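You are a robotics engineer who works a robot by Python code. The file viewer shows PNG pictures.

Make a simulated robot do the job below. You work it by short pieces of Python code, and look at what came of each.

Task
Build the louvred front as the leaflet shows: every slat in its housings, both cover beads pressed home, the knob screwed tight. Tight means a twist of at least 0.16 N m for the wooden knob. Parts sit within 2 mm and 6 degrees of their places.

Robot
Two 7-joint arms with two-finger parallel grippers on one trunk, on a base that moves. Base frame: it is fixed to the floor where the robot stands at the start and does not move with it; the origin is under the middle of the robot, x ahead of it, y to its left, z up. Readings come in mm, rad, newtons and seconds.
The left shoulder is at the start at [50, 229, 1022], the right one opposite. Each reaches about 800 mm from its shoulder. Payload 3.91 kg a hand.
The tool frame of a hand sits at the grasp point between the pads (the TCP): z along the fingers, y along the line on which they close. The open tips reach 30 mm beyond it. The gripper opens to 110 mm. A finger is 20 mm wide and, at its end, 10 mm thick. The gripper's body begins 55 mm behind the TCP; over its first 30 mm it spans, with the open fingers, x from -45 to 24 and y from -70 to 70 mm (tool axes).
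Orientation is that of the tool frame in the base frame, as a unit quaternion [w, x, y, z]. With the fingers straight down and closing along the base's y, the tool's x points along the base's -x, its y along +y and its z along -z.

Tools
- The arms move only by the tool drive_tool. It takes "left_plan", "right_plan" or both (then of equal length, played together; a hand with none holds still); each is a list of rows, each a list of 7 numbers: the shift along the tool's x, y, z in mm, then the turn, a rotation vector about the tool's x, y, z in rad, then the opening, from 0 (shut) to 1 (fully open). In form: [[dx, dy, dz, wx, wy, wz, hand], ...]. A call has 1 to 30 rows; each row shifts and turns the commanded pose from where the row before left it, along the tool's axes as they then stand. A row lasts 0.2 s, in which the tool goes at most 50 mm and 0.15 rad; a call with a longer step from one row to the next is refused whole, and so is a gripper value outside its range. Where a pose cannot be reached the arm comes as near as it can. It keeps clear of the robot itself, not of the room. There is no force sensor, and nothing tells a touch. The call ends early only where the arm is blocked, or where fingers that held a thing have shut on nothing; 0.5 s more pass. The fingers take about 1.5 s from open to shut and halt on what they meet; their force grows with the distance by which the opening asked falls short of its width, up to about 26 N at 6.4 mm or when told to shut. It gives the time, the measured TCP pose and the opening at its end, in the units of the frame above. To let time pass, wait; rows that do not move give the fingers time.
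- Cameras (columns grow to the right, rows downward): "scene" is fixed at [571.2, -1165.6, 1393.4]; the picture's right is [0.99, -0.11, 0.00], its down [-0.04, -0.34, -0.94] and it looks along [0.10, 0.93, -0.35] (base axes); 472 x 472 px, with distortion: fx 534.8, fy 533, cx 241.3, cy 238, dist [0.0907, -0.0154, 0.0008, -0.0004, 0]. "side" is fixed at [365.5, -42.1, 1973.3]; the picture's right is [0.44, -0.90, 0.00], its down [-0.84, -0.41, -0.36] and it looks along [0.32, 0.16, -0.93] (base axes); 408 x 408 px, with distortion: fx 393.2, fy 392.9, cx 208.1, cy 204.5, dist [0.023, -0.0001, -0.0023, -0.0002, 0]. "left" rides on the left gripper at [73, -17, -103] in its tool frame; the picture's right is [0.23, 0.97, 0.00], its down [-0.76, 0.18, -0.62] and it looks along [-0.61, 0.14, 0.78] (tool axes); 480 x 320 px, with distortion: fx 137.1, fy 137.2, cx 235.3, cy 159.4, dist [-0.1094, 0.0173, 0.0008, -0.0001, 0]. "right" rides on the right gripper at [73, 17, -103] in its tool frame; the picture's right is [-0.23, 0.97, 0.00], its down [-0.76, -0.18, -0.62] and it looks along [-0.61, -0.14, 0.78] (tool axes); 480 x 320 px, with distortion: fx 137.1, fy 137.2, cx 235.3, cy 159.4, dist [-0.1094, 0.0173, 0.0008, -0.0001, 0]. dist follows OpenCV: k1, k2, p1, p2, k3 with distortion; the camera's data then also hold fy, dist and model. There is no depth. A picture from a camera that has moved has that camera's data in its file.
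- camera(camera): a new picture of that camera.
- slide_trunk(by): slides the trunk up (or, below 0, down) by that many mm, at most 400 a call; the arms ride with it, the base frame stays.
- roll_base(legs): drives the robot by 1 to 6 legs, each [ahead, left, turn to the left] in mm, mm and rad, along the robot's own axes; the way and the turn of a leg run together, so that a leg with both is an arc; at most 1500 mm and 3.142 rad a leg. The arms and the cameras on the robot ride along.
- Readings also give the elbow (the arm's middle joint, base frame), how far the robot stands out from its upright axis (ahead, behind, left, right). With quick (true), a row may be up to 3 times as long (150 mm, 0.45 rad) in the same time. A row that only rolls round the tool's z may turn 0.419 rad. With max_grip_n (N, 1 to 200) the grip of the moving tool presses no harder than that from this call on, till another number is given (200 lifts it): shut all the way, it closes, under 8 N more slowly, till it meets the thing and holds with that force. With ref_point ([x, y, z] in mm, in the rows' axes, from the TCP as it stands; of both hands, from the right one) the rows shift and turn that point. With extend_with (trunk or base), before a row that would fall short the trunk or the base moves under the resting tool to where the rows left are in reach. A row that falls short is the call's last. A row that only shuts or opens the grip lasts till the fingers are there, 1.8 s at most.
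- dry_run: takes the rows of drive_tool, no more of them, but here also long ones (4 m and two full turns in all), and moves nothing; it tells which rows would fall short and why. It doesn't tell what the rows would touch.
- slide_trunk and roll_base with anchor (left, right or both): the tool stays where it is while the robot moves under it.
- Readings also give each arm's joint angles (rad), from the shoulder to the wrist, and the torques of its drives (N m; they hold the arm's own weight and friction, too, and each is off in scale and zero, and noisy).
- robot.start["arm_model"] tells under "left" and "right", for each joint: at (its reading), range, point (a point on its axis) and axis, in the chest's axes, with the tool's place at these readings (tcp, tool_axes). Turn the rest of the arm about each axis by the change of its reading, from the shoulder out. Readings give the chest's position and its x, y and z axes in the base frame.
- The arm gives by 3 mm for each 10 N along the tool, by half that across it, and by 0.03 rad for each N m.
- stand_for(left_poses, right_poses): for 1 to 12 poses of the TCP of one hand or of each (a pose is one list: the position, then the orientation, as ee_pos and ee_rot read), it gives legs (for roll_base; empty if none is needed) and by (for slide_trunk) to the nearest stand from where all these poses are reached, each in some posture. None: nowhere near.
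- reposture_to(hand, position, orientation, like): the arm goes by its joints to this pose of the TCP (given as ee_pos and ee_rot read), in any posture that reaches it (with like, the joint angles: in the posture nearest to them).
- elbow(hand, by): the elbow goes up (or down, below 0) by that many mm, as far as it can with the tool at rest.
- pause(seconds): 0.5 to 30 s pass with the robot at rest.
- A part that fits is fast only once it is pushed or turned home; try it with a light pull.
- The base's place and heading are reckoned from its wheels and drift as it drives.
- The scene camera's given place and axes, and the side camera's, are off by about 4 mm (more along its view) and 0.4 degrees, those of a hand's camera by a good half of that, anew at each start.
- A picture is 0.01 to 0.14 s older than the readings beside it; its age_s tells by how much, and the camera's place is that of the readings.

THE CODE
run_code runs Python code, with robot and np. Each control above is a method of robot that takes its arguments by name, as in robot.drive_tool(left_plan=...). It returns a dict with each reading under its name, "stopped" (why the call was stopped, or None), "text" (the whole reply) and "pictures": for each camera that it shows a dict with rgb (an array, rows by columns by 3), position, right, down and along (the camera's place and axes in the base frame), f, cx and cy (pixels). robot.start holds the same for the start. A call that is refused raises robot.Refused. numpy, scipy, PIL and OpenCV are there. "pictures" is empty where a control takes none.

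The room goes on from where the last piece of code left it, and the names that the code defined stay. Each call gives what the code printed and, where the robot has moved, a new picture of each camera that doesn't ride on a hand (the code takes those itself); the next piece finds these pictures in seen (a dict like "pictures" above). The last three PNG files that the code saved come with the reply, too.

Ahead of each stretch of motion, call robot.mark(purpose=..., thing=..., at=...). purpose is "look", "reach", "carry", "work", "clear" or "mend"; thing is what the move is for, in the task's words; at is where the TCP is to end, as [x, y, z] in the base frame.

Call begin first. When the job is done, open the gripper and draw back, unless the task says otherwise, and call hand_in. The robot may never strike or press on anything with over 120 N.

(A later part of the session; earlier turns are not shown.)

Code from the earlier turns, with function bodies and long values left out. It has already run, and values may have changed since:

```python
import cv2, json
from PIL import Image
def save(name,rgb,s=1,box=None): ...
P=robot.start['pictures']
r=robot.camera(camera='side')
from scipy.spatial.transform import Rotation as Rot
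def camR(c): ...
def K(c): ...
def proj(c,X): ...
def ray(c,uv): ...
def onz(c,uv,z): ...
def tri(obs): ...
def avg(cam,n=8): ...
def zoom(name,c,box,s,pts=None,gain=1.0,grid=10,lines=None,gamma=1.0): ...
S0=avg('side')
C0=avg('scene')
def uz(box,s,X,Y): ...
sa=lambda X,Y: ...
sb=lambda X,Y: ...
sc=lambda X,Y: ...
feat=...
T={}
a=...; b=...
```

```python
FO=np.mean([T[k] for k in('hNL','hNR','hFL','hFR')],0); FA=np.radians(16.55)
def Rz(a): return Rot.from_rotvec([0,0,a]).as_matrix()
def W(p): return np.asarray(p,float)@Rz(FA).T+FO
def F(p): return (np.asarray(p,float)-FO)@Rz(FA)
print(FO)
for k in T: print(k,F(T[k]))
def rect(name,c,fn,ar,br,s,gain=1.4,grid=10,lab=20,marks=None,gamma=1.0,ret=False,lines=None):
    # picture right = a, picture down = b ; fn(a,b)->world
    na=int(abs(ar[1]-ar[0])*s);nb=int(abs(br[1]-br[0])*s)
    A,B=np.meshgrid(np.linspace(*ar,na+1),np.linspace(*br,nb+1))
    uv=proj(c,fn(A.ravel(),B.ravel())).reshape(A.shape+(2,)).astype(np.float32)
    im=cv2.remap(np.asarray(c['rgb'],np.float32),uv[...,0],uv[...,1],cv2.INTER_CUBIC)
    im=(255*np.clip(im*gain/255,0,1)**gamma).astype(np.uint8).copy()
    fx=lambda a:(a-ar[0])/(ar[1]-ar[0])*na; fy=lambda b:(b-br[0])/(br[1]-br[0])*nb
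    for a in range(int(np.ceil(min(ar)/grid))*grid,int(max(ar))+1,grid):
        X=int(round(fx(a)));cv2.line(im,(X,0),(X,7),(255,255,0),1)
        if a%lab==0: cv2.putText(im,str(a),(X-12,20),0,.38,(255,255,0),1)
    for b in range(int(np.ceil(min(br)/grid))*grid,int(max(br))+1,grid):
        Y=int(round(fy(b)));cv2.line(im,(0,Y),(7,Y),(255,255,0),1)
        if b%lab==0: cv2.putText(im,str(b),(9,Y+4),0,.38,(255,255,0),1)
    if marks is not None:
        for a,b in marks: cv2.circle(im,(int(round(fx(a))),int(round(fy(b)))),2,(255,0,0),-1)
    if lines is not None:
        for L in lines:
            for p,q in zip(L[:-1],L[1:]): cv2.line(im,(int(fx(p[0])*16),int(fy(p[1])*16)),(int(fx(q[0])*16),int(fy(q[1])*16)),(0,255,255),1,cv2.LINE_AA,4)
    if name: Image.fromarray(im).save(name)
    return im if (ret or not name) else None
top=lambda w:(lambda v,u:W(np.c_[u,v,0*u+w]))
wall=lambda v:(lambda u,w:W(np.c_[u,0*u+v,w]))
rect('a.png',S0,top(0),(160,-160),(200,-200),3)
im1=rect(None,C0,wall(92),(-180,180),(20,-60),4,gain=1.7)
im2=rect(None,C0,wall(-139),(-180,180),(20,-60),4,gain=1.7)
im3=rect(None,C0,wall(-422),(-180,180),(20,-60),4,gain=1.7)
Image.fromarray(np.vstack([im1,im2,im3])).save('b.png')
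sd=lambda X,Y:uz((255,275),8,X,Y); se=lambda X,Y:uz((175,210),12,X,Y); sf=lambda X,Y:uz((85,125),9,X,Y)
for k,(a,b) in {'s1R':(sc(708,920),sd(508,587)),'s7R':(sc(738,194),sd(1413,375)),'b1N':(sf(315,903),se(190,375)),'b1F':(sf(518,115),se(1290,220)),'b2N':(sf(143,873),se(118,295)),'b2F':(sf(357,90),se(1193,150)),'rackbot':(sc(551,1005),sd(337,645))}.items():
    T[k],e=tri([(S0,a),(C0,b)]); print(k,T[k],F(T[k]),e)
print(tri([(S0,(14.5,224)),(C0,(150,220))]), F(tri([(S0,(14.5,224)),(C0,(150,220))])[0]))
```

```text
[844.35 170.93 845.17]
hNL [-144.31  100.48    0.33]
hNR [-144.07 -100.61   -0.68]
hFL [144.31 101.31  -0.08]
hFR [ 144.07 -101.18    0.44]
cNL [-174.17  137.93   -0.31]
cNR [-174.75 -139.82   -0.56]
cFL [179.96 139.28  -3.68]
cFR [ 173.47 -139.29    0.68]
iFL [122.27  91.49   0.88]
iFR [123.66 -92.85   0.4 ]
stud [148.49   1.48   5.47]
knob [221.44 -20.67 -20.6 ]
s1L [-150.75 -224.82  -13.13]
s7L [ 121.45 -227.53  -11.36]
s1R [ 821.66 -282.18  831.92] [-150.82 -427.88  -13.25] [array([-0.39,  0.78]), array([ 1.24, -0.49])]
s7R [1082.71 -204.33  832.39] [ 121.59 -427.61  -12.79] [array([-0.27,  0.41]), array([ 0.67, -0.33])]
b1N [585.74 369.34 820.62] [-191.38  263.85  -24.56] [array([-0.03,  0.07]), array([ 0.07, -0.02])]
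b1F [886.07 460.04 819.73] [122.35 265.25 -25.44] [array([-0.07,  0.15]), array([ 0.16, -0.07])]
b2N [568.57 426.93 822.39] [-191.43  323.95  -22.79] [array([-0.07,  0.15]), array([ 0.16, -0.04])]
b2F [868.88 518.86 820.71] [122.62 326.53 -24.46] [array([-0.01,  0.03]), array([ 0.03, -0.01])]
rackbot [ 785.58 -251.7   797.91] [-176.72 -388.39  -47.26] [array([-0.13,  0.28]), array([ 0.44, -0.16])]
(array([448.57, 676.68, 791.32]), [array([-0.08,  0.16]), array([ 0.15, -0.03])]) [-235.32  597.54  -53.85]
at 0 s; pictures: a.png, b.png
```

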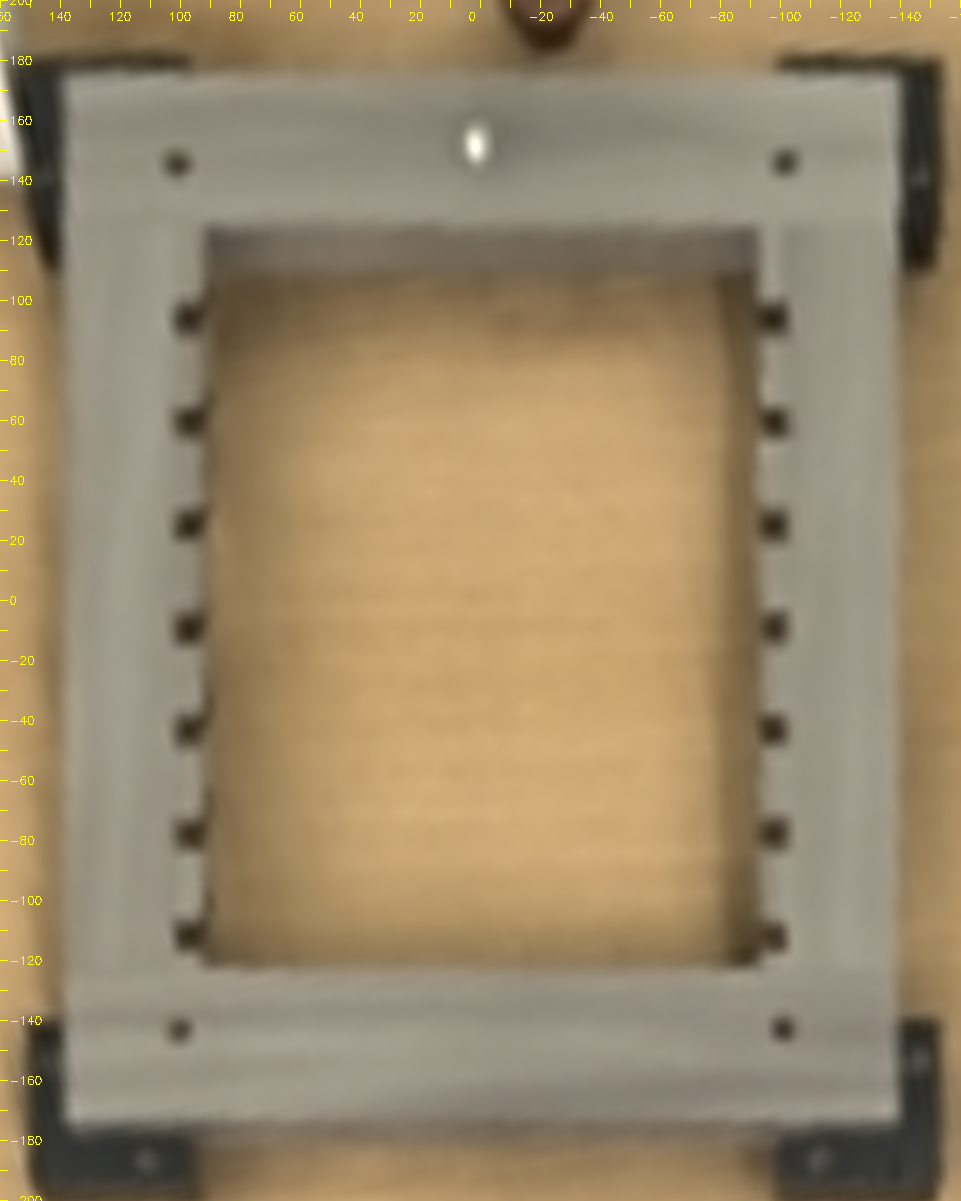

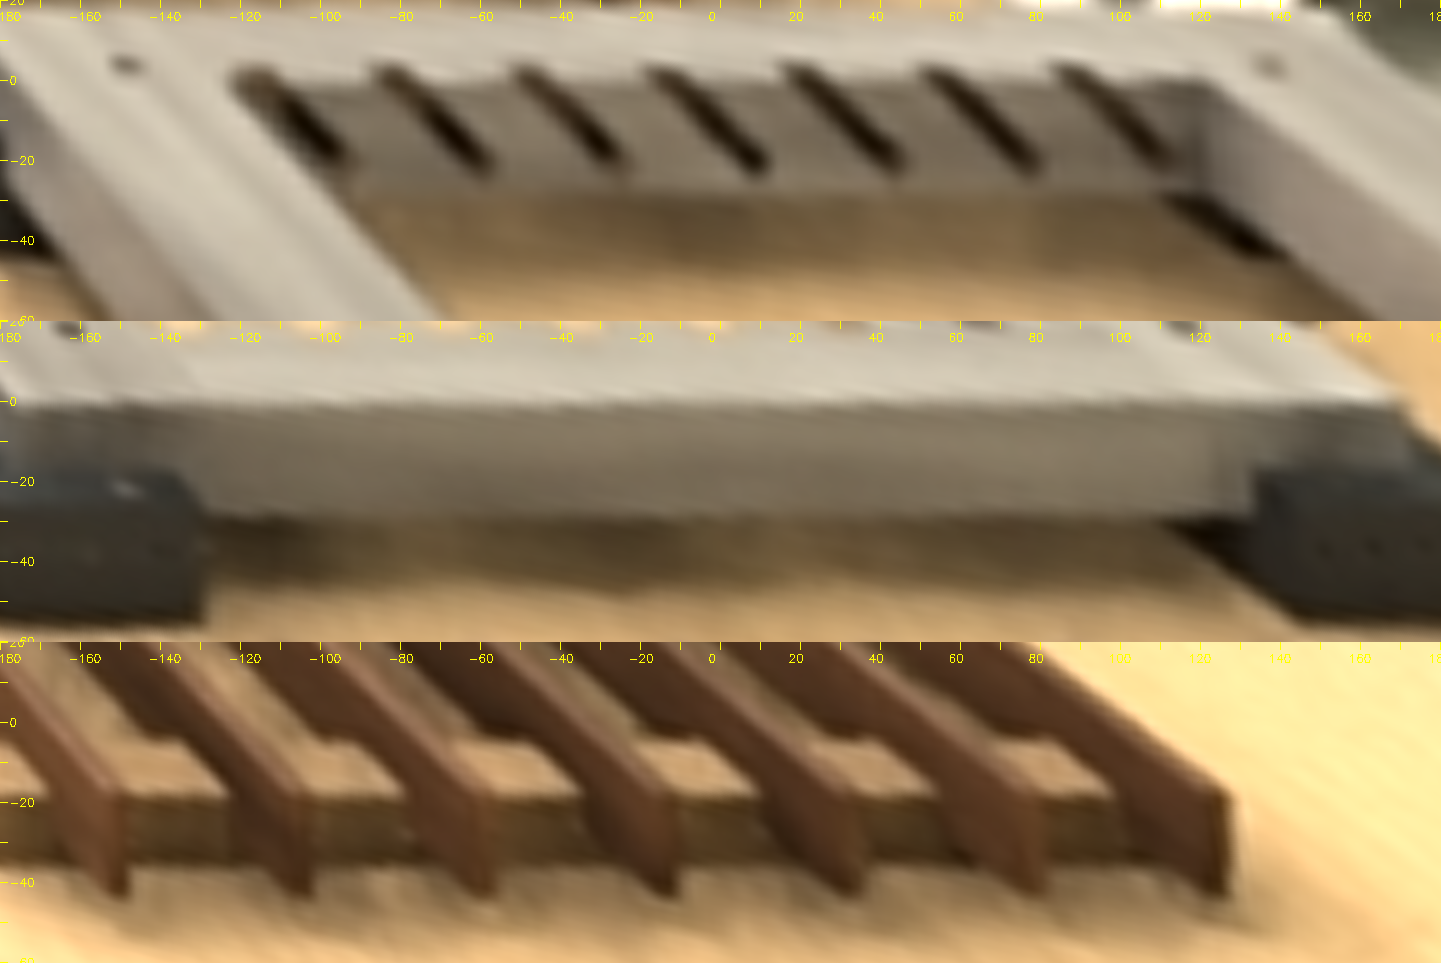

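```python
lc=[((36.3,26.6),(287.5,134.8)),((176.5,41.6),(355,154.5)),((175.5,133.5),None),((54.8,119.5),(251.5,207.5))]
LP=[tri([(S0,a),(C0,b)])[0] for a,b in lc if b]
print([F(p) for p in LP])
e1=LP[1]-LP[0];e2=LP[2]-LP[0];l1=np.linalg.norm(e1);l2=np.linalg.norm(e2);print(l1,l2)
leaf=lambda a,b:LP[0]+np.outer(a,e1/l1)+np.outer(b,e2/l2)
rect('a.png',S0,leaf,(0,l1),(0,l2),3.5,gain=1.25,grid=50,lab=50)
rect('b.png',C0,leaf,(0,l1),(0,l2),3.5,gain=1.25,grid=50,lab=50)
def q2R(q): return Rot.from_quat([q[1],q[2],q[3],q[0]]).as_matrix()
def R2q(R):
    q=Rot.from_matrix(R).as_quat(); return [q[3],q[0],q[1],q[2]]
def Rslat(t):  # in frame axes; t = lean (rad) of the fingers toward +u
    z=np.array([np.sin(t),0,-np.cos(t)]);x=np.array([0,1.,0]);return np.c_[x,np.cross(z,x),z]
Rdown=np.diag([-1.,1,-1])
pose=lambda p,R:[float(x) for x in list(W(p))+R2q(Rz(FA)@R)]
rp=[pose([-151,-327,5],Rslat(0)),pose([121,-327,5],Rslat(0)),pose([-151,-327,100],Rslat(0)),pose([-160,0,60],Rslat(.785)),pose([85,0,10],Rslat(.785)),pose([221,-21,-10],Rdown),pose([149,0,80],Rdown)]
lp=[pose([-34,325,-5],Rdown),pose([-34,325,150],Rdown),pose([0,-101,25],Rdown),pose([140,-101,35],Rdown),pose([-140,-101,35],Rdown)]
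print(robot.stand_for(left_poses=lp,right_poses=rp)['text'])
```

```text
[array([301.96, 588.39, 216.56]), array([315.44, 167.11, 219.15]), array([155.48, 587.64, -50.78])]
421.50841668535895 304.842654824525
legs: None
by: None
at 0 s; pictures: scene, side, a.png, b.png
```

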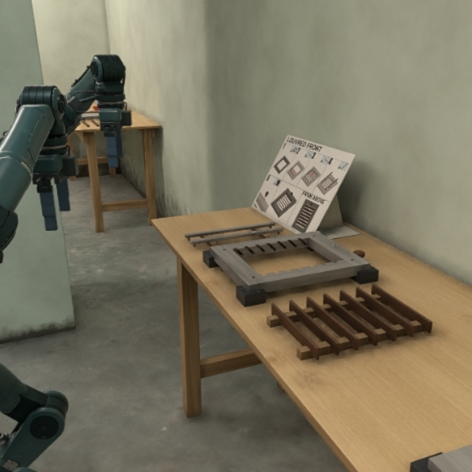

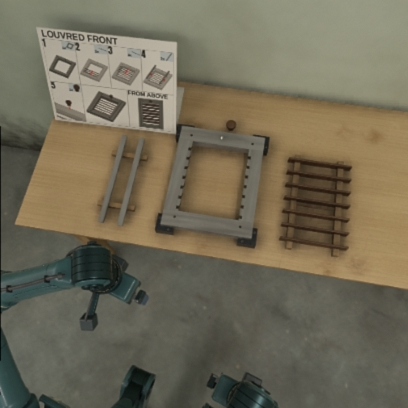

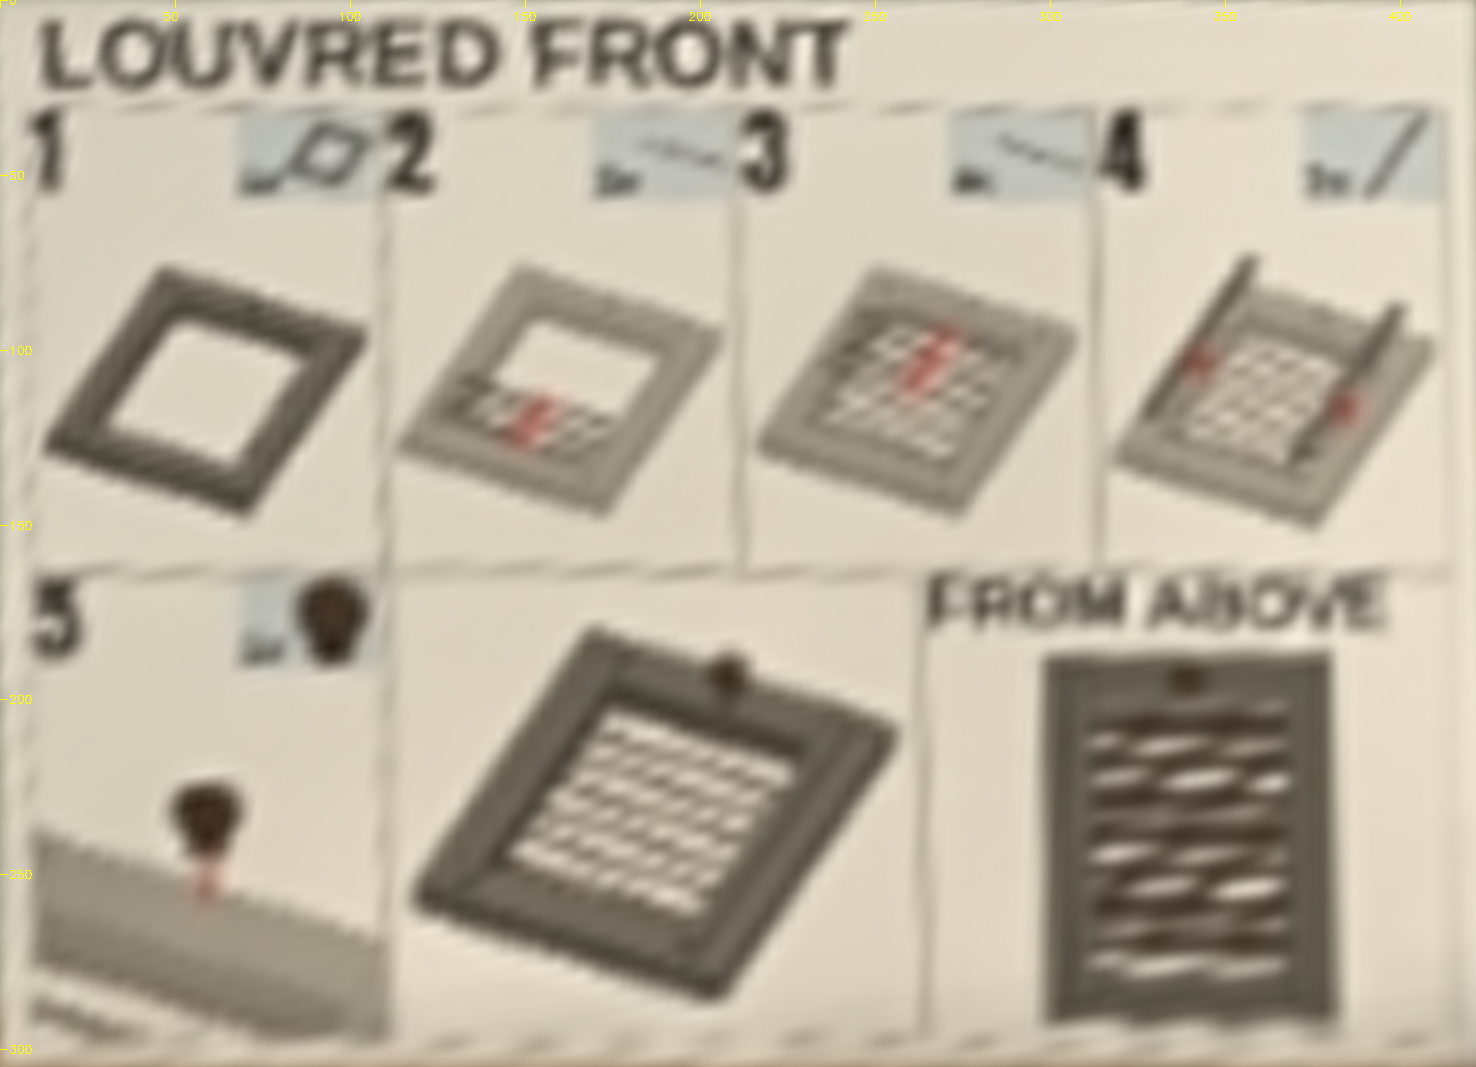

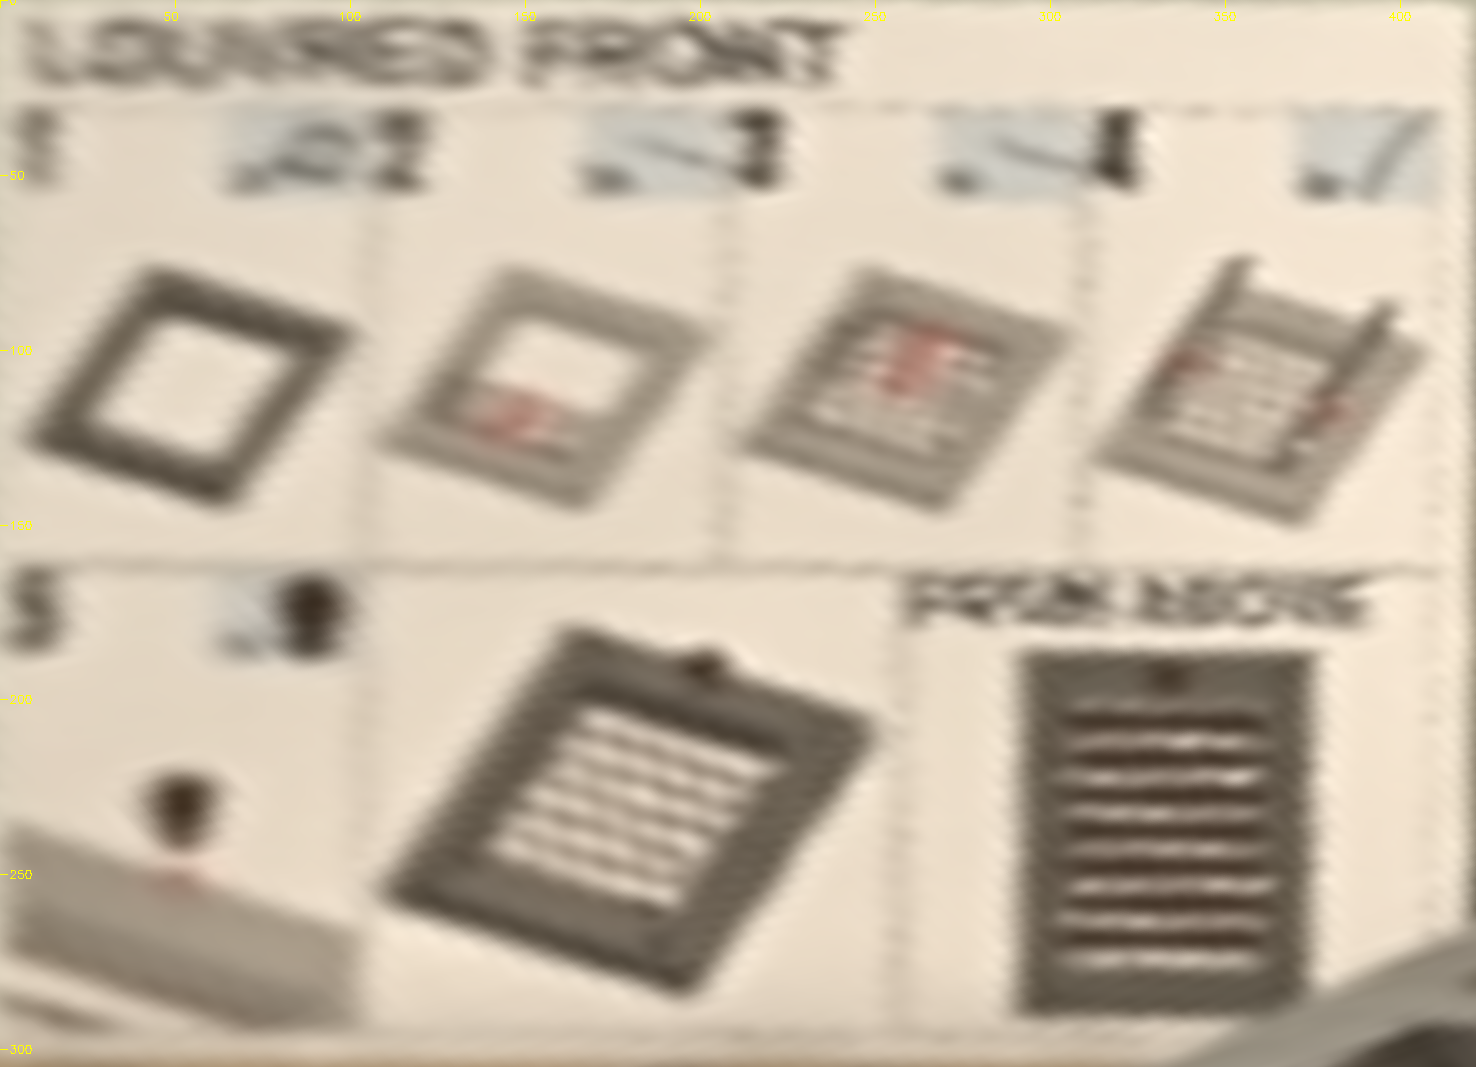

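```python
AM=robot.start['arm_model']
def fk(h,q,full=False):
    m=AM[h];R=np.eye(3);t=np.zeros(3);pts=[];axs=[]
    for i in range(7):
        p=np.array(m['point'][i]);a=np.array(m['axis'][i]);a=a/np.linalg.norm(a)
        pts.append(R@p+t);axs.append(R@a)
        Ri=cv2.Rodrigues(a*(q[i]-m['at'][i]))[0]
        t=R@(p-Ri@p)+t;R=R@Ri
    p=R@np.array(m['tcp'])+t;Rt=R@np.array(m['tool_axes']).T
    return (p,Rt,np.array(pts),np.array(axs)) if full else (p,Rt)
def jac(h,q):
    p,R,pts,axs=fk(h,q,True); return np.vstack([np.cross(axs,p-pts).T,axs.T]),p,R
def ik(h,p,R,q0,n=80,null=0.1):
    rg=np.array(AM[h]['range']);q=np.array(q0,float);mid=rg.mean(1);hw=(rg[:,1]-rg[:,0])/2
    for i in range(n):
        J,pp,RR=jac(h,q);J=J.copy();J[:3]/=300
        e=np.r_[(p-pp)/300,Rot.from_matrix(R@RR.T).as_rotvec()]
        Ji=J.T@np.linalg.inv(J@J.T+1e-3*np.eye(6));dq=Ji@e
        if i<n-15: dq+=(np.eye(7)-Ji@J)@(-null*((q-mid)/hw)**5)
        dq*=min(1,.3/np.abs(dq).max());q=np.clip(q+dq,rg[:,0],rg[:,1])
    pp,RR=fk(h,q)
    return q,np.linalg.norm(p-pp)+300*np.linalg.norm(Rot.from_matrix(R@RR.T).as_rotvec()),np.minimum(q-rg[:,0],rg[:,1]-q).min()
RP=[([-151,-327,5],Rslat(0)),([121,-327,5],Rslat(0)),([-151,-327,100],Rslat(0)),([-160,0,60],Rslat(.785)),([85,0,10],Rslat(.785)),([221,-21,-10],Rdown),([149,0,80],Rdown)]
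LPs=[([-34,325,-5],Rdown),([-34,325,150],Rdown),([0,-101,25],Rdown),([140,-101,35],Rdown),([-140,-101,35],Rdown),([221,-21,-10],Rdown)]
for ch in ([-500,0,1150],[-550,0,1150],[-520,50,1200],[-480,0,1250]):
    c=np.array([ch[0],ch[1],ch[2]-FO[2]]);print(ch)
    for h,L in(('right',RP),('left',LPs)):
        for p,R in L:
            q,e,m=ik(h,np.array(p)-c,R,AM[h]['at'],null=.5);print(' ',h,p,q,round(e,1),round(m,2),(fk(h,q,True)[2][3]+c).round())
```

```text
[-500, 0, 1150]
  right [-151, -327, 5] [ 1.05  1.33 -1.38  2.12 -1.85  1.37 -0.76] 0.0 0.39 [-367. -525.  262.]
  right [121, -327, 5] [ 1.39  0.49 -1.59  0.67 -1.59  1.38 -1.4 ] 0.0 0.63 [-173. -359.  252.]
  right [-151, -327, 100] [ 1.4   1.38 -1.44  2.19 -1.62  1.56 -0.76] 0.0 0.32 [-373. -530.  294.]
  right [-160, 0, 60] [ 1.82 -0.06 -2.15  2.25 -2.32  1.55  0.91] 0.0 0.26 [-148. -195.  370.]
  right [85, 0, 10] [ 1.47  0.15 -1.97  1.42 -2.48  1.09  0.13] 0.0 0.38 [-143. -258.  267.]
  right [221, -21, -10] [ 1.37 -0.11 -1.62  0.38 -1.62  1.34 -2.65] 112.6 0.29 [-150. -175.  243.]
  right [149, 0, 80] [ 1.51 -0.2  -1.58  0.33 -1.59  1.5  -2.61] 35.5 0.2 [-151. -148.  287.]
  left [-34, 325, -5] [ 1.19  1.02 -1.44  1.65  1.36 -1.4   0.63] 0.0 0.61 [-283.  483.  242.]
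  left [-34, 325, 150] [ 1.7   1.07 -1.63  1.72  1.64 -1.62  0.65] 0.0 0.39 [-284.  491.  325.]
  left [0, -101, 25] [ 1.37 -0.17 -1.57  0.91  1.4  -1.48  1.1 ] 0.0 0.23 [-154.  155.  246.]
  left [140, -101, 35] [ 1.42 -0.27 -1.54  0.33  1.44 -1.44  0.69] 113.6 0.14 [-160.  128.  261.]
  left [-140, -101, 35] [ 1.45 -0.04 -1.7   1.57  1.45 -1.45  1.62] 0.0 0.36 [-144.  197.  265.]
  left [221, -21, -10] [ 1.36 -0.32 -1.6   0.05  1.54 -1.35  0.38] 121.1 0.02 [-169.  111.  244.]
[-550, 0, 1150]
  right [-151, -327, 5] [ 1.19  1.21 -1.48  1.94 -1.79  1.37 -0.83] 0.0 0.58 [-380. -512.  259.]
  right [121, -327, 5] [ 1.39  0.17 -1.53  0.03 -1.58  1.39 -1.71] 28.4 0.0 [-196. -262.  250.]
  right [-151, -327, 100] [ 1.52  1.25 -1.56  2.   -1.6   1.54 -0.82] 0.0 0.46 [-384. -517.  299.]
  right [-160, 0, 60] [ 1.77  0.07 -2.12  2.14 -2.38  1.48  0.71] 0.0 0.37 [-193. -234.  354.]
  right [85, 0, 10] [ 1.44  0.09 -1.93  1.17 -2.42  0.97 -0.03] 0.0 0.45 [-193. -238.  258.]
  right [221, -21, -10] [ 1.37 -0.11 -1.61  0.33 -1.62  1.35 -2.69] 157.7 0.29 [-200. -175.  243.]
  right [149, 0, 80] [ 1.51 -0.17 -1.59  0.33 -1.58  1.49 -2.63] 84.3 0.23 [-199. -156.  287.]
  left [-34, 325, -5] [ 1.24  0.89 -1.45  1.41  1.39 -1.4   0.53] 0.0 0.6 [-299.  456.  239.]
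  left [-34, 325, 150] [ 1.69  0.93 -1.64  1.48  1.64 -1.61  0.55] 0.0 0.4 [-300.  465.  328.]
  left [0, -101, 25] [ 1.36 -0.38 -1.44  0.4   1.3  -1.47  0.78] 0.0 0.02 [-225.   95.  249.]
  left [140, -101, 35] [ 1.43 -0.4  -1.61  0.05  1.55 -1.41  0.51] 132.2 0.0 [-225.   89.  265.]
  left [-140, -101, 35] [ 1.43 -0.05 -1.67  1.39  1.45 -1.46  1.45] 0.0 0.35 [-195.  192.  261.]
  left [221, -21, -10] [ 1.37 -0.31 -1.64  0.03  1.61 -1.35  0.35] 172.8 0.0 [-217.  116.  245.]
[-520, 50, 1200]
  right [-151, -327, 5] [ 0.9   1.32 -1.33  1.91 -1.87  1.24 -0.95] 0.0 0.61 [-392. -474.  299.]
  right [121, -327, 5] [ 1.3   0.27 -1.51  0.07 -1.57  1.31 -1.78] 19.6 0.03 [-177. -242.  274.]
  right [-151, -327, 100] [ 1.16  1.41 -1.34  2.02 -1.71  1.44 -0.96] 0.0 0.49 [-405. -482.  331.]
  right [-160, 0, 60] [ 1.64  0.15 -2.27  2.26 -2.61  1.55  0.82] 0.0 0.25 [-161. -211.  362.]
  right [85, 0, 10] [ 1.36  0.25 -1.96  1.34 -2.6   0.96  0.09] 0.0 0.26 [-173. -237.  283.]
  right [221, -21, -10] [ 1.29 -0.2  -1.59  0.03 -1.61  1.28 -2.9 ] 123.8 0.0 [-182.  -98.  270.]
  right [149, 0, 80] [ 1.43 -0.08 -1.6   0.4  -1.61  1.41 -2.66] 47.4 0.32 [-166. -133.  312.]
  left [-34, 325, -5] [ 1.1   0.84 -1.43  1.52  1.27 -1.35  0.69] 0.0 0.66 [-270.  496.  257.]
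  left [-34, 325, 150] [ 1.56  0.92 -1.61  1.67  1.56 -1.53  0.75] 0.0 0.48 [-267.  514.  352.]
  left [0, -101, 25] [ 1.26 -0.4  -1.42  0.24  1.2  -1.39  0.8 ] 135.8 0.0 [-205.  140.  273.]
  left [140, -101, 35] [ 1.35 -0.27 -1.65  0.33  1.5  -1.36  0.75] 188.3 0.14 [-184.  178.  288.]
  left [-140, -101, 35] [ 1.26 -0.21 -1.65  1.24  1.29 -1.47  1.48] 0.0 0.19 [-186.  194.  262.]
  left [221, -21, -10] [ 1.28 -0.36 -1.66  0.07  1.57 -1.27  0.44] 174.0 0.03 [-199.  151.  273.]
[-480, 0, 1250]
  right [-151, -327, 5] [ 0.75  1.25 -1.36  2.   -2.07  1.17 -0.74] 0.0 0.51 [-347. -517.  321.]
  right [121, -327, 5] [ 1.2   0.44 -1.54  0.56 -1.65  1.22 -1.45] 0.0 0.52 [-160. -342.  300.]
  right [-151, -327, 100] [ 0.96  1.37 -1.33  2.18 -1.88  1.35 -0.74] 0.0 0.33 [-361. -529.  363.]
  right [-160, 0, 60] [ 1.48 -0.11 -2.32  2.1  -2.59  1.62  0.96] 0.0 0.24 [-126. -182.  364.]
  right [85, 0, 10] [ 1.29  0.08 -2.07  1.27 -2.66  1.    0.27] 0.0 0.2 [-135. -237.  308.]
  right [221, -21, -10] [ 1.2  -0.27 -1.61  0.03 -1.64  1.21 -2.81] 114.3 0.0 [-158. -126.  297.]
  right [149, 0, 80] [ 1.33 -0.35 -1.58  0.03 -1.65  1.35 -2.75] 27.2 0.0 [-154. -104.  338.]
  left [-34, 325, -5] [ 0.88  0.96 -1.32  1.55  1.18 -1.25  0.61] 0.0 0.75 [-276.  471.  286.]
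  left [-34, 325, 150] [ 1.35  1.11 -1.49  1.79  1.45 -1.47  0.68] 0.0 0.53 [-278.  498.  372.]
  left [0, -101, 25] [ 1.13 -0.2  -1.52  0.83  1.15 -1.39  1.06] 0.0 0.2 [-159.  146.  278.]
  left [140, -101, 35] [ 1.24 -0.26 -1.58  0.37  1.35 -1.3   0.73] 104.8 0.14 [-152.  129.  309.]
  left [-140, -101, 35] [ 1.12 -0.04 -1.68  1.49  1.13 -1.45  1.59] 0.0 0.36 [-153.  196.  268.]
  left [221, -21, -10] [ 1.21 -0.18 -1.65  0.33  1.48 -1.22  0.55] 132.0 0.22 [-149.  154.  296.]
at 0 s; pictures: none, as the robot has not moved
```

```python
R0=avg('right');L0=avg('left')
st=robot.start
def toolcam(c,p,q):
    R=q2R(q);d=dict(c);d['position']=(c['position']-np.array(p))@R
    for k in('right','down','along'): d[k]=c[k]@R
    return d
Rt=toolcam(R0,st['right_ee_pos'],st['right_ee_rot']);Lt=toolcam(L0,st['left_ee_pos'],st['left_ee_rot'])
np.set_printoptions(precision=4)
for c in(Rt,Lt): print([c[k] for k in('position','right','down','along')])
np.set_printoptions(precision=2)
pl=lambda x:(lambda y,z:np.c_[0*y+x,y,z])
rect('a.png',Lt,pl(10),(-110,110),(-110,45),6,gain=1.6)
rect('b.png',Rt,pl(10),(-110,110),(-110,45),6,gain=1.8)
p=np.array(st['right_ee_pos']);pL=np.array(st['left_ee_pos'])
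zoom('c.png',C0,(0,45,150,245),6,gain=2,pts=proj(C0,[p+[0,-55,-30],p+[0,55,-30],p+[0,-70,55],p+[0,-70,85],p+[0,0,190],pL+[0,-55,-30],pL+[0,-70,55]]))
```

```text
[array([  73.1,   17.7, -103.8]), array([-0.2268,  0.9739,  0.0001]), array([-0.7619, -0.1774, -0.623 ]), array([-0.6067, -0.1414,  0.7822])]
[array([  71.4037,  -17.5   , -101.7574]), array([0.2287, 0.9735, 0.0022]), array([-0.7607,  0.18  , -0.6237]), array([-0.6076,  0.1411,  0.7816])]
at 0 s; pictures: a.png, b.png, c.png
```

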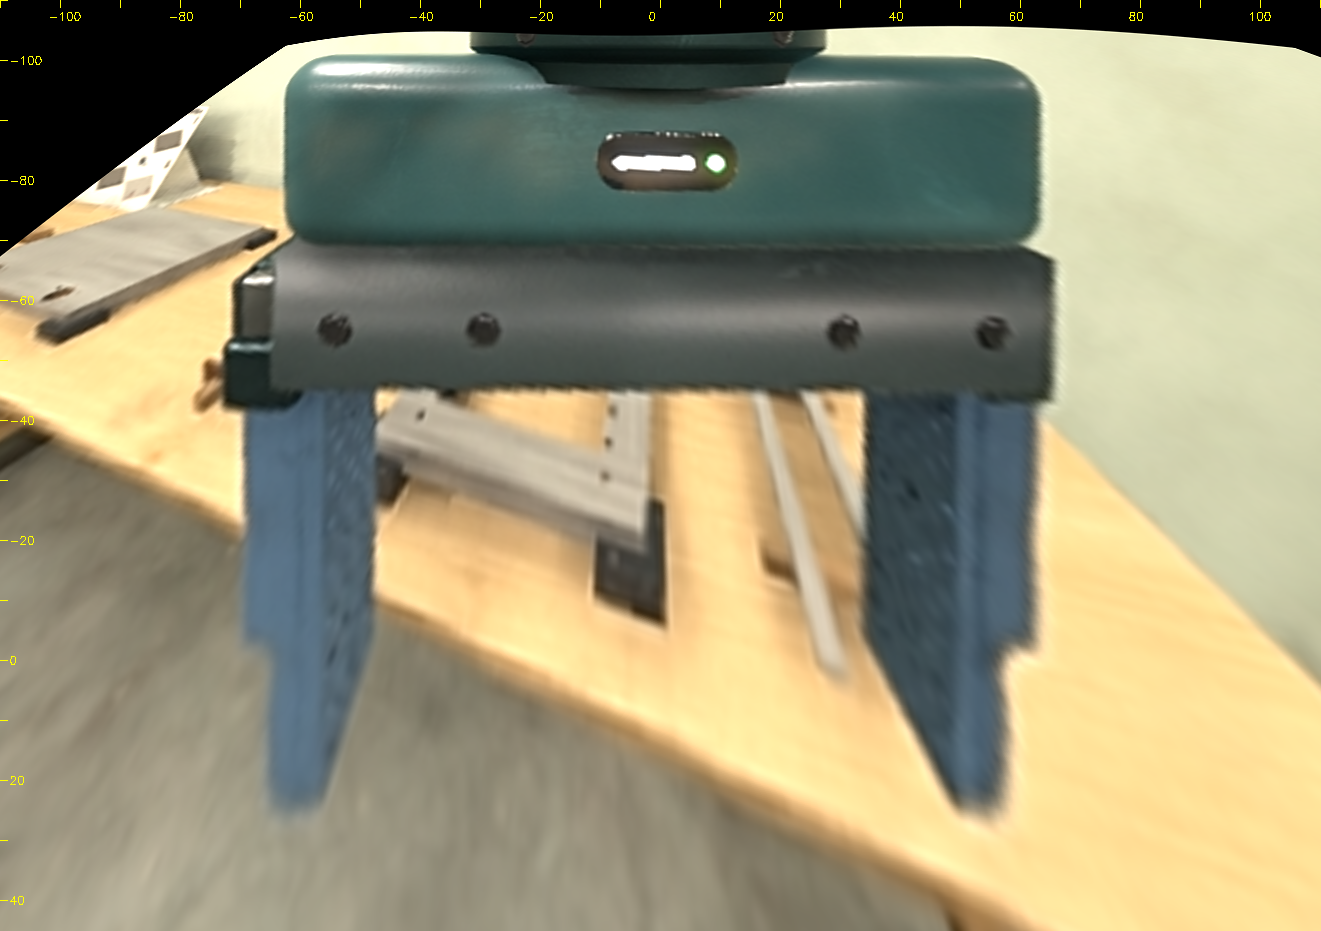

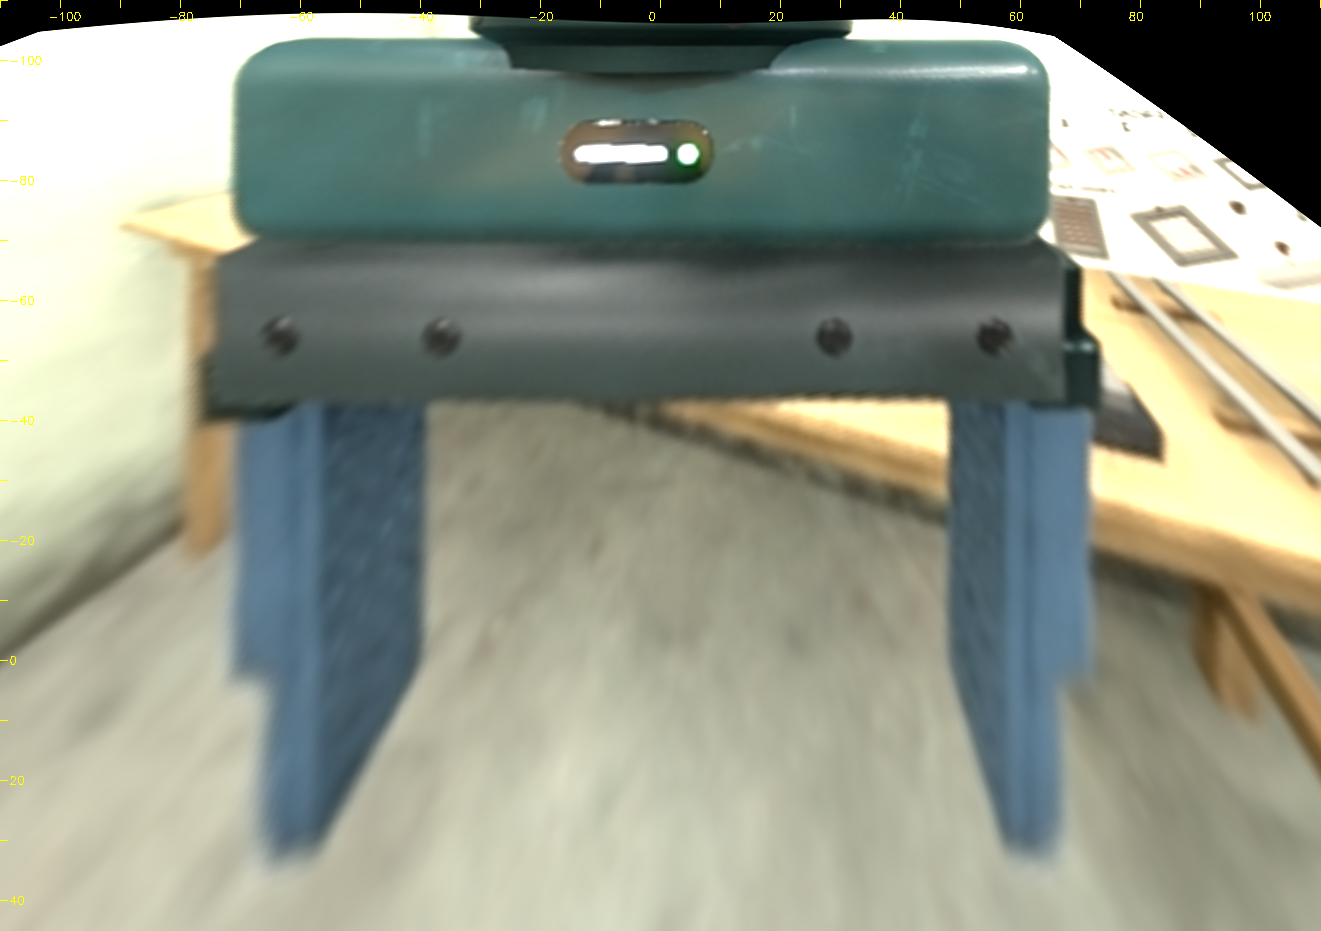

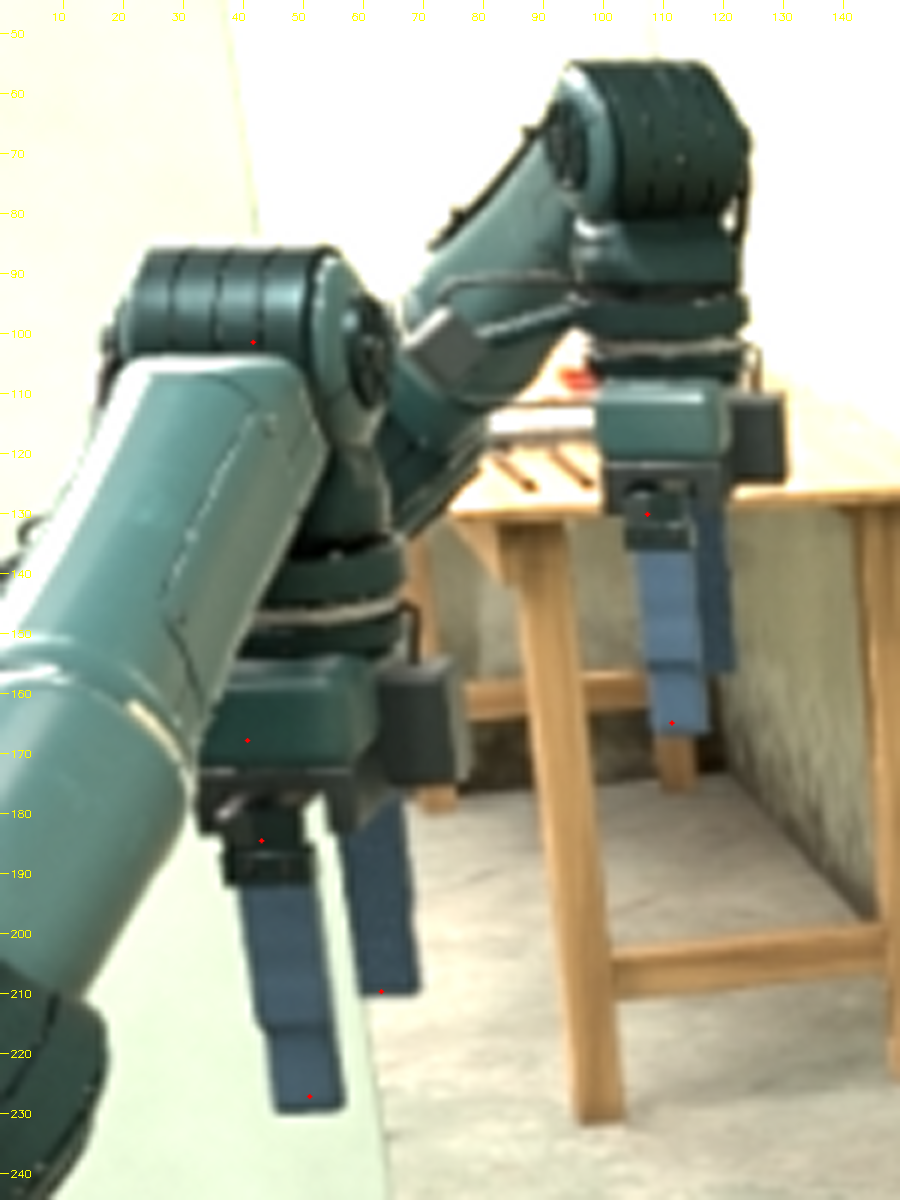

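```python
robot.mark(purpose="reach",thing="first slat",at=[float(x) for x in W([-151,-327,10])])
r=robot.slide_trunk(by=120);print(r['text'])
x,y,hd=r['robot x, y, heading'];th=FA-hd
tgt=W([-512,0,0])[:2]-[x,y];tgt=Rz(-hd)[:2,:2]@tgt
V=np.array([[np.sin(th),-(1-np.cos(th))],[1-np.cos(th),np.sin(th)]])/th
al=np.linalg.solve(V,tgt);print(al,th)
r=robot.roll_base(legs=[[float(al[0]),float(al[1]),float(th)]]);print(r['text']);st=r
R1=avg('right');L1=avg('left')
save('a.png',R1['rgb'],3);save('b.png',L1['rgb'],3)
```

```text
time: 2.0
left_ee_pos: [404.9, 189.6, 1259.0]
left_ee_rot: [-0.001, 0.0, 1.0, 0.0]
left_width: 110.0
left_joint angles: [2.292, 0.66, -1.58, 1.517, 2.157, -2.011, 0.991]
left_joint torques: [7.95, -1.2, 3.87, -2.61, 0.16, -0.08, 0.04]
left_elbow: [240.2, 402.4, 1312.0]
right_ee_pos: [326.8, -133.6, 1216.4]
right_ee_rot: [-0.001, 0.0, 1.0, 0.0]
right_width: 110.2
right_joint angles: [2.046, 0.63, -1.216, 1.874, -0.958, 2.009, -1.686]
right_joint torques: [12.48, -1.67, 5.14, -3.0, 0.05, 0.18, 0.01]
right_elbow: [278.5, -396.7, 1266.8]
trunk travel left (down, up): [-362.0, 141.0]
robot x, y, heading: [-2.2, -0.2, -0.001]
stands out: [452.0, 295.0, 466.0, 463.0]
chest position: [-0.0, 0.0, 1142.5]
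chest axes: [[1.0, 0.0, -0.0002], [0.0, 1.0, 0.0], [0.0002, 0.0, 1.0]]
[356.96 -26.09] 0.28985199120506155
time: 4.7
left_ee_pos: [693.7, 320.0, 1260.7]
left_ee_rot: [-0.001, -0.141, 0.99, 0.0]
left_width: 110.0
left_joint angles: [2.292, 0.658, -1.58, 1.517, 2.157, -2.011, 0.99]
left_joint torques: [7.76, -0.58, 3.59, -2.4, 0.04, 0.04, 0.04]
left_elbow: [480.4, 479.4, 1311.5]
right_ee_pos: [708.7, -12.5, 1216.0]
right_ee_rot: [0.0, -0.14, 0.99, -0.001]
right_width: 110.2
right_joint angles: [2.046, 0.63, -1.216, 1.873, -0.958, 2.011, -1.686]
right_joint torques: [12.04, -0.77, 4.74, -2.63, -0.06, 0.1, 0.06]
right_elbow: [739.7, -278.0, 1269.0]
trunk travel left (down, up): [-362.0, 141.0]
robot x, y, heading: [360.9, 25.5, 0.282]
stands out: [451.0, 295.0, 466.0, 463.0]
chest position: [358.4, 25.7, 1141.7]
chest axes: [[0.9608, 0.2772, -0.0003], [-0.2772, 0.9608, -0.0002], [0.0003, 0.0002, 1.0]]
at 5 s; pictures: scene, side, a.png, b.png
```

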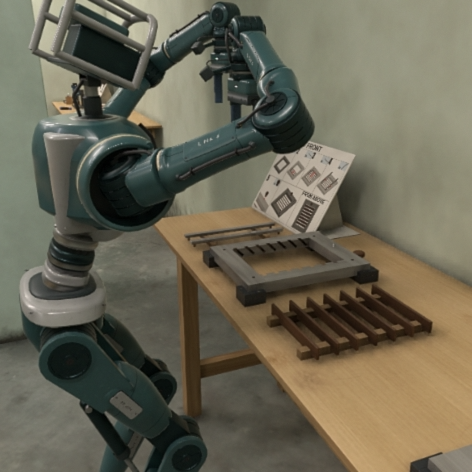

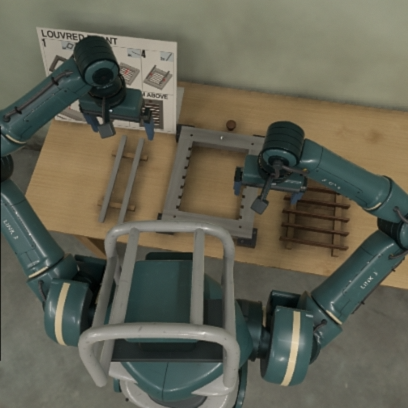

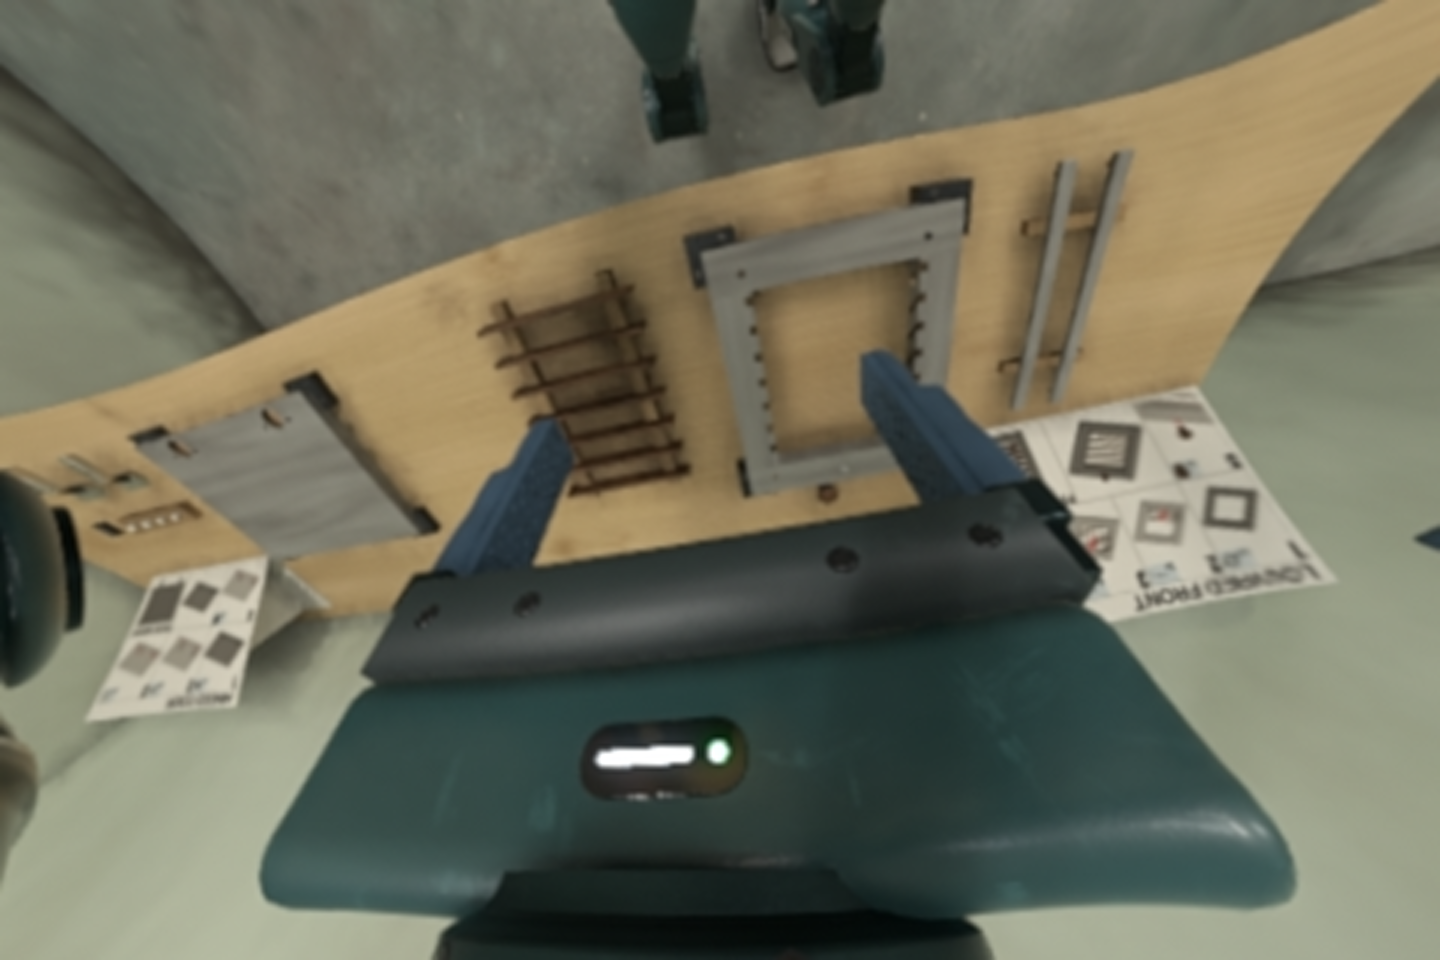

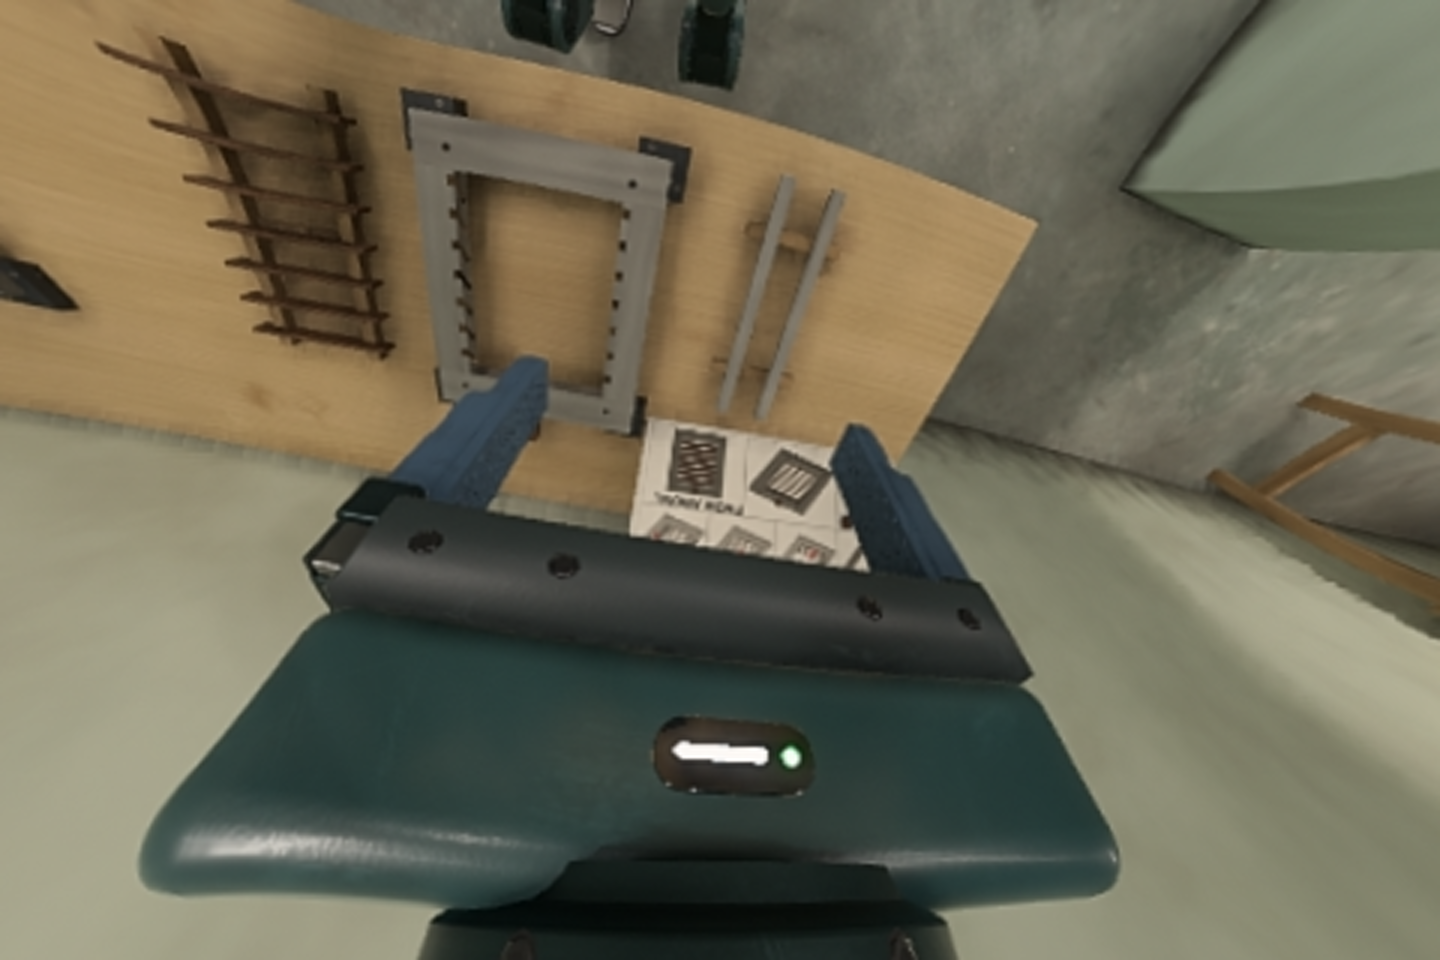

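```python
np.set_printoptions(precision=4)
for c,h in((R1,'right'),(L1,'left')):
    d=toolcam(c,st[h+'_ee_pos'],st[h+'_ee_rot']);print([d[k] for k in('position','right','down','along')])
np.set_printoptions(precision=2)
print(st['right_ee_rot'],st['right_ee_pos'])
for s_ in(robot.start,st):
  for h in('left','right'):
    p,R=fk(h,s_[h+'_joint angles']);A=np.array(s_['chest axes']).T
    print(h,A@p+s_['chest position']-s_[h+'_ee_pos'],1000*Rot.from_matrix(A@R@q2R(s_[h+'_ee_rot']).T).as_rotvec())
UM=-112.3+34.3*np.arange(7)
mp=[[su*144.2,sv*101,0] for su in(-1,1) for sv in(-1,1)]+[[u,sv*97,0] for u in UM for sv in(-1,1)]+[[su*174,sv*139,0] for su in(-1,1) for sv in(-1,1)]+[[-150.8+45.4*i,v,-13] for i in range(7) for v in(-226,-428)]
zoom('a.png',R1,(150,40,390,180),6,pts=proj(R1,W(mp)),gain=1.3)
zoom('b.png',L1,(20,0,300,160),5,pts=proj(L1,W(mp)),gain=1.3)
```

```text
[array([  73.0419,   18.3683, -103.6161]), array([-0.2277,  0.9737, -0.003 ]), array([-0.7614, -0.18  , -0.6228]), array([-0.607 , -0.1395,  0.7824])]
[array([  71.5784,  -18.3758, -101.9637]), array([0.2263, 0.974 , 0.0007]), array([-0.7619,  0.1774, -0.623 ]), array([-0.6069,  0.1404,  0.7822])]
[0.0, -0.14, 0.99, -0.001] [708.7, -12.5, 1216.0]
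left [ 1.67 -1.12 -0.55] [ 0.77  0.03 -0.34]
right [-0.08 -0.88  0.67] [ 0.1  -0.64  0.83]
left [ 0.08 -0.98 -2.03] [ 0.82  0.27 -2.63]
right [-0.04  0.24 -0.27] [1.74 0.92 0.74]
at 5 s; pictures: a.png, b.png
```

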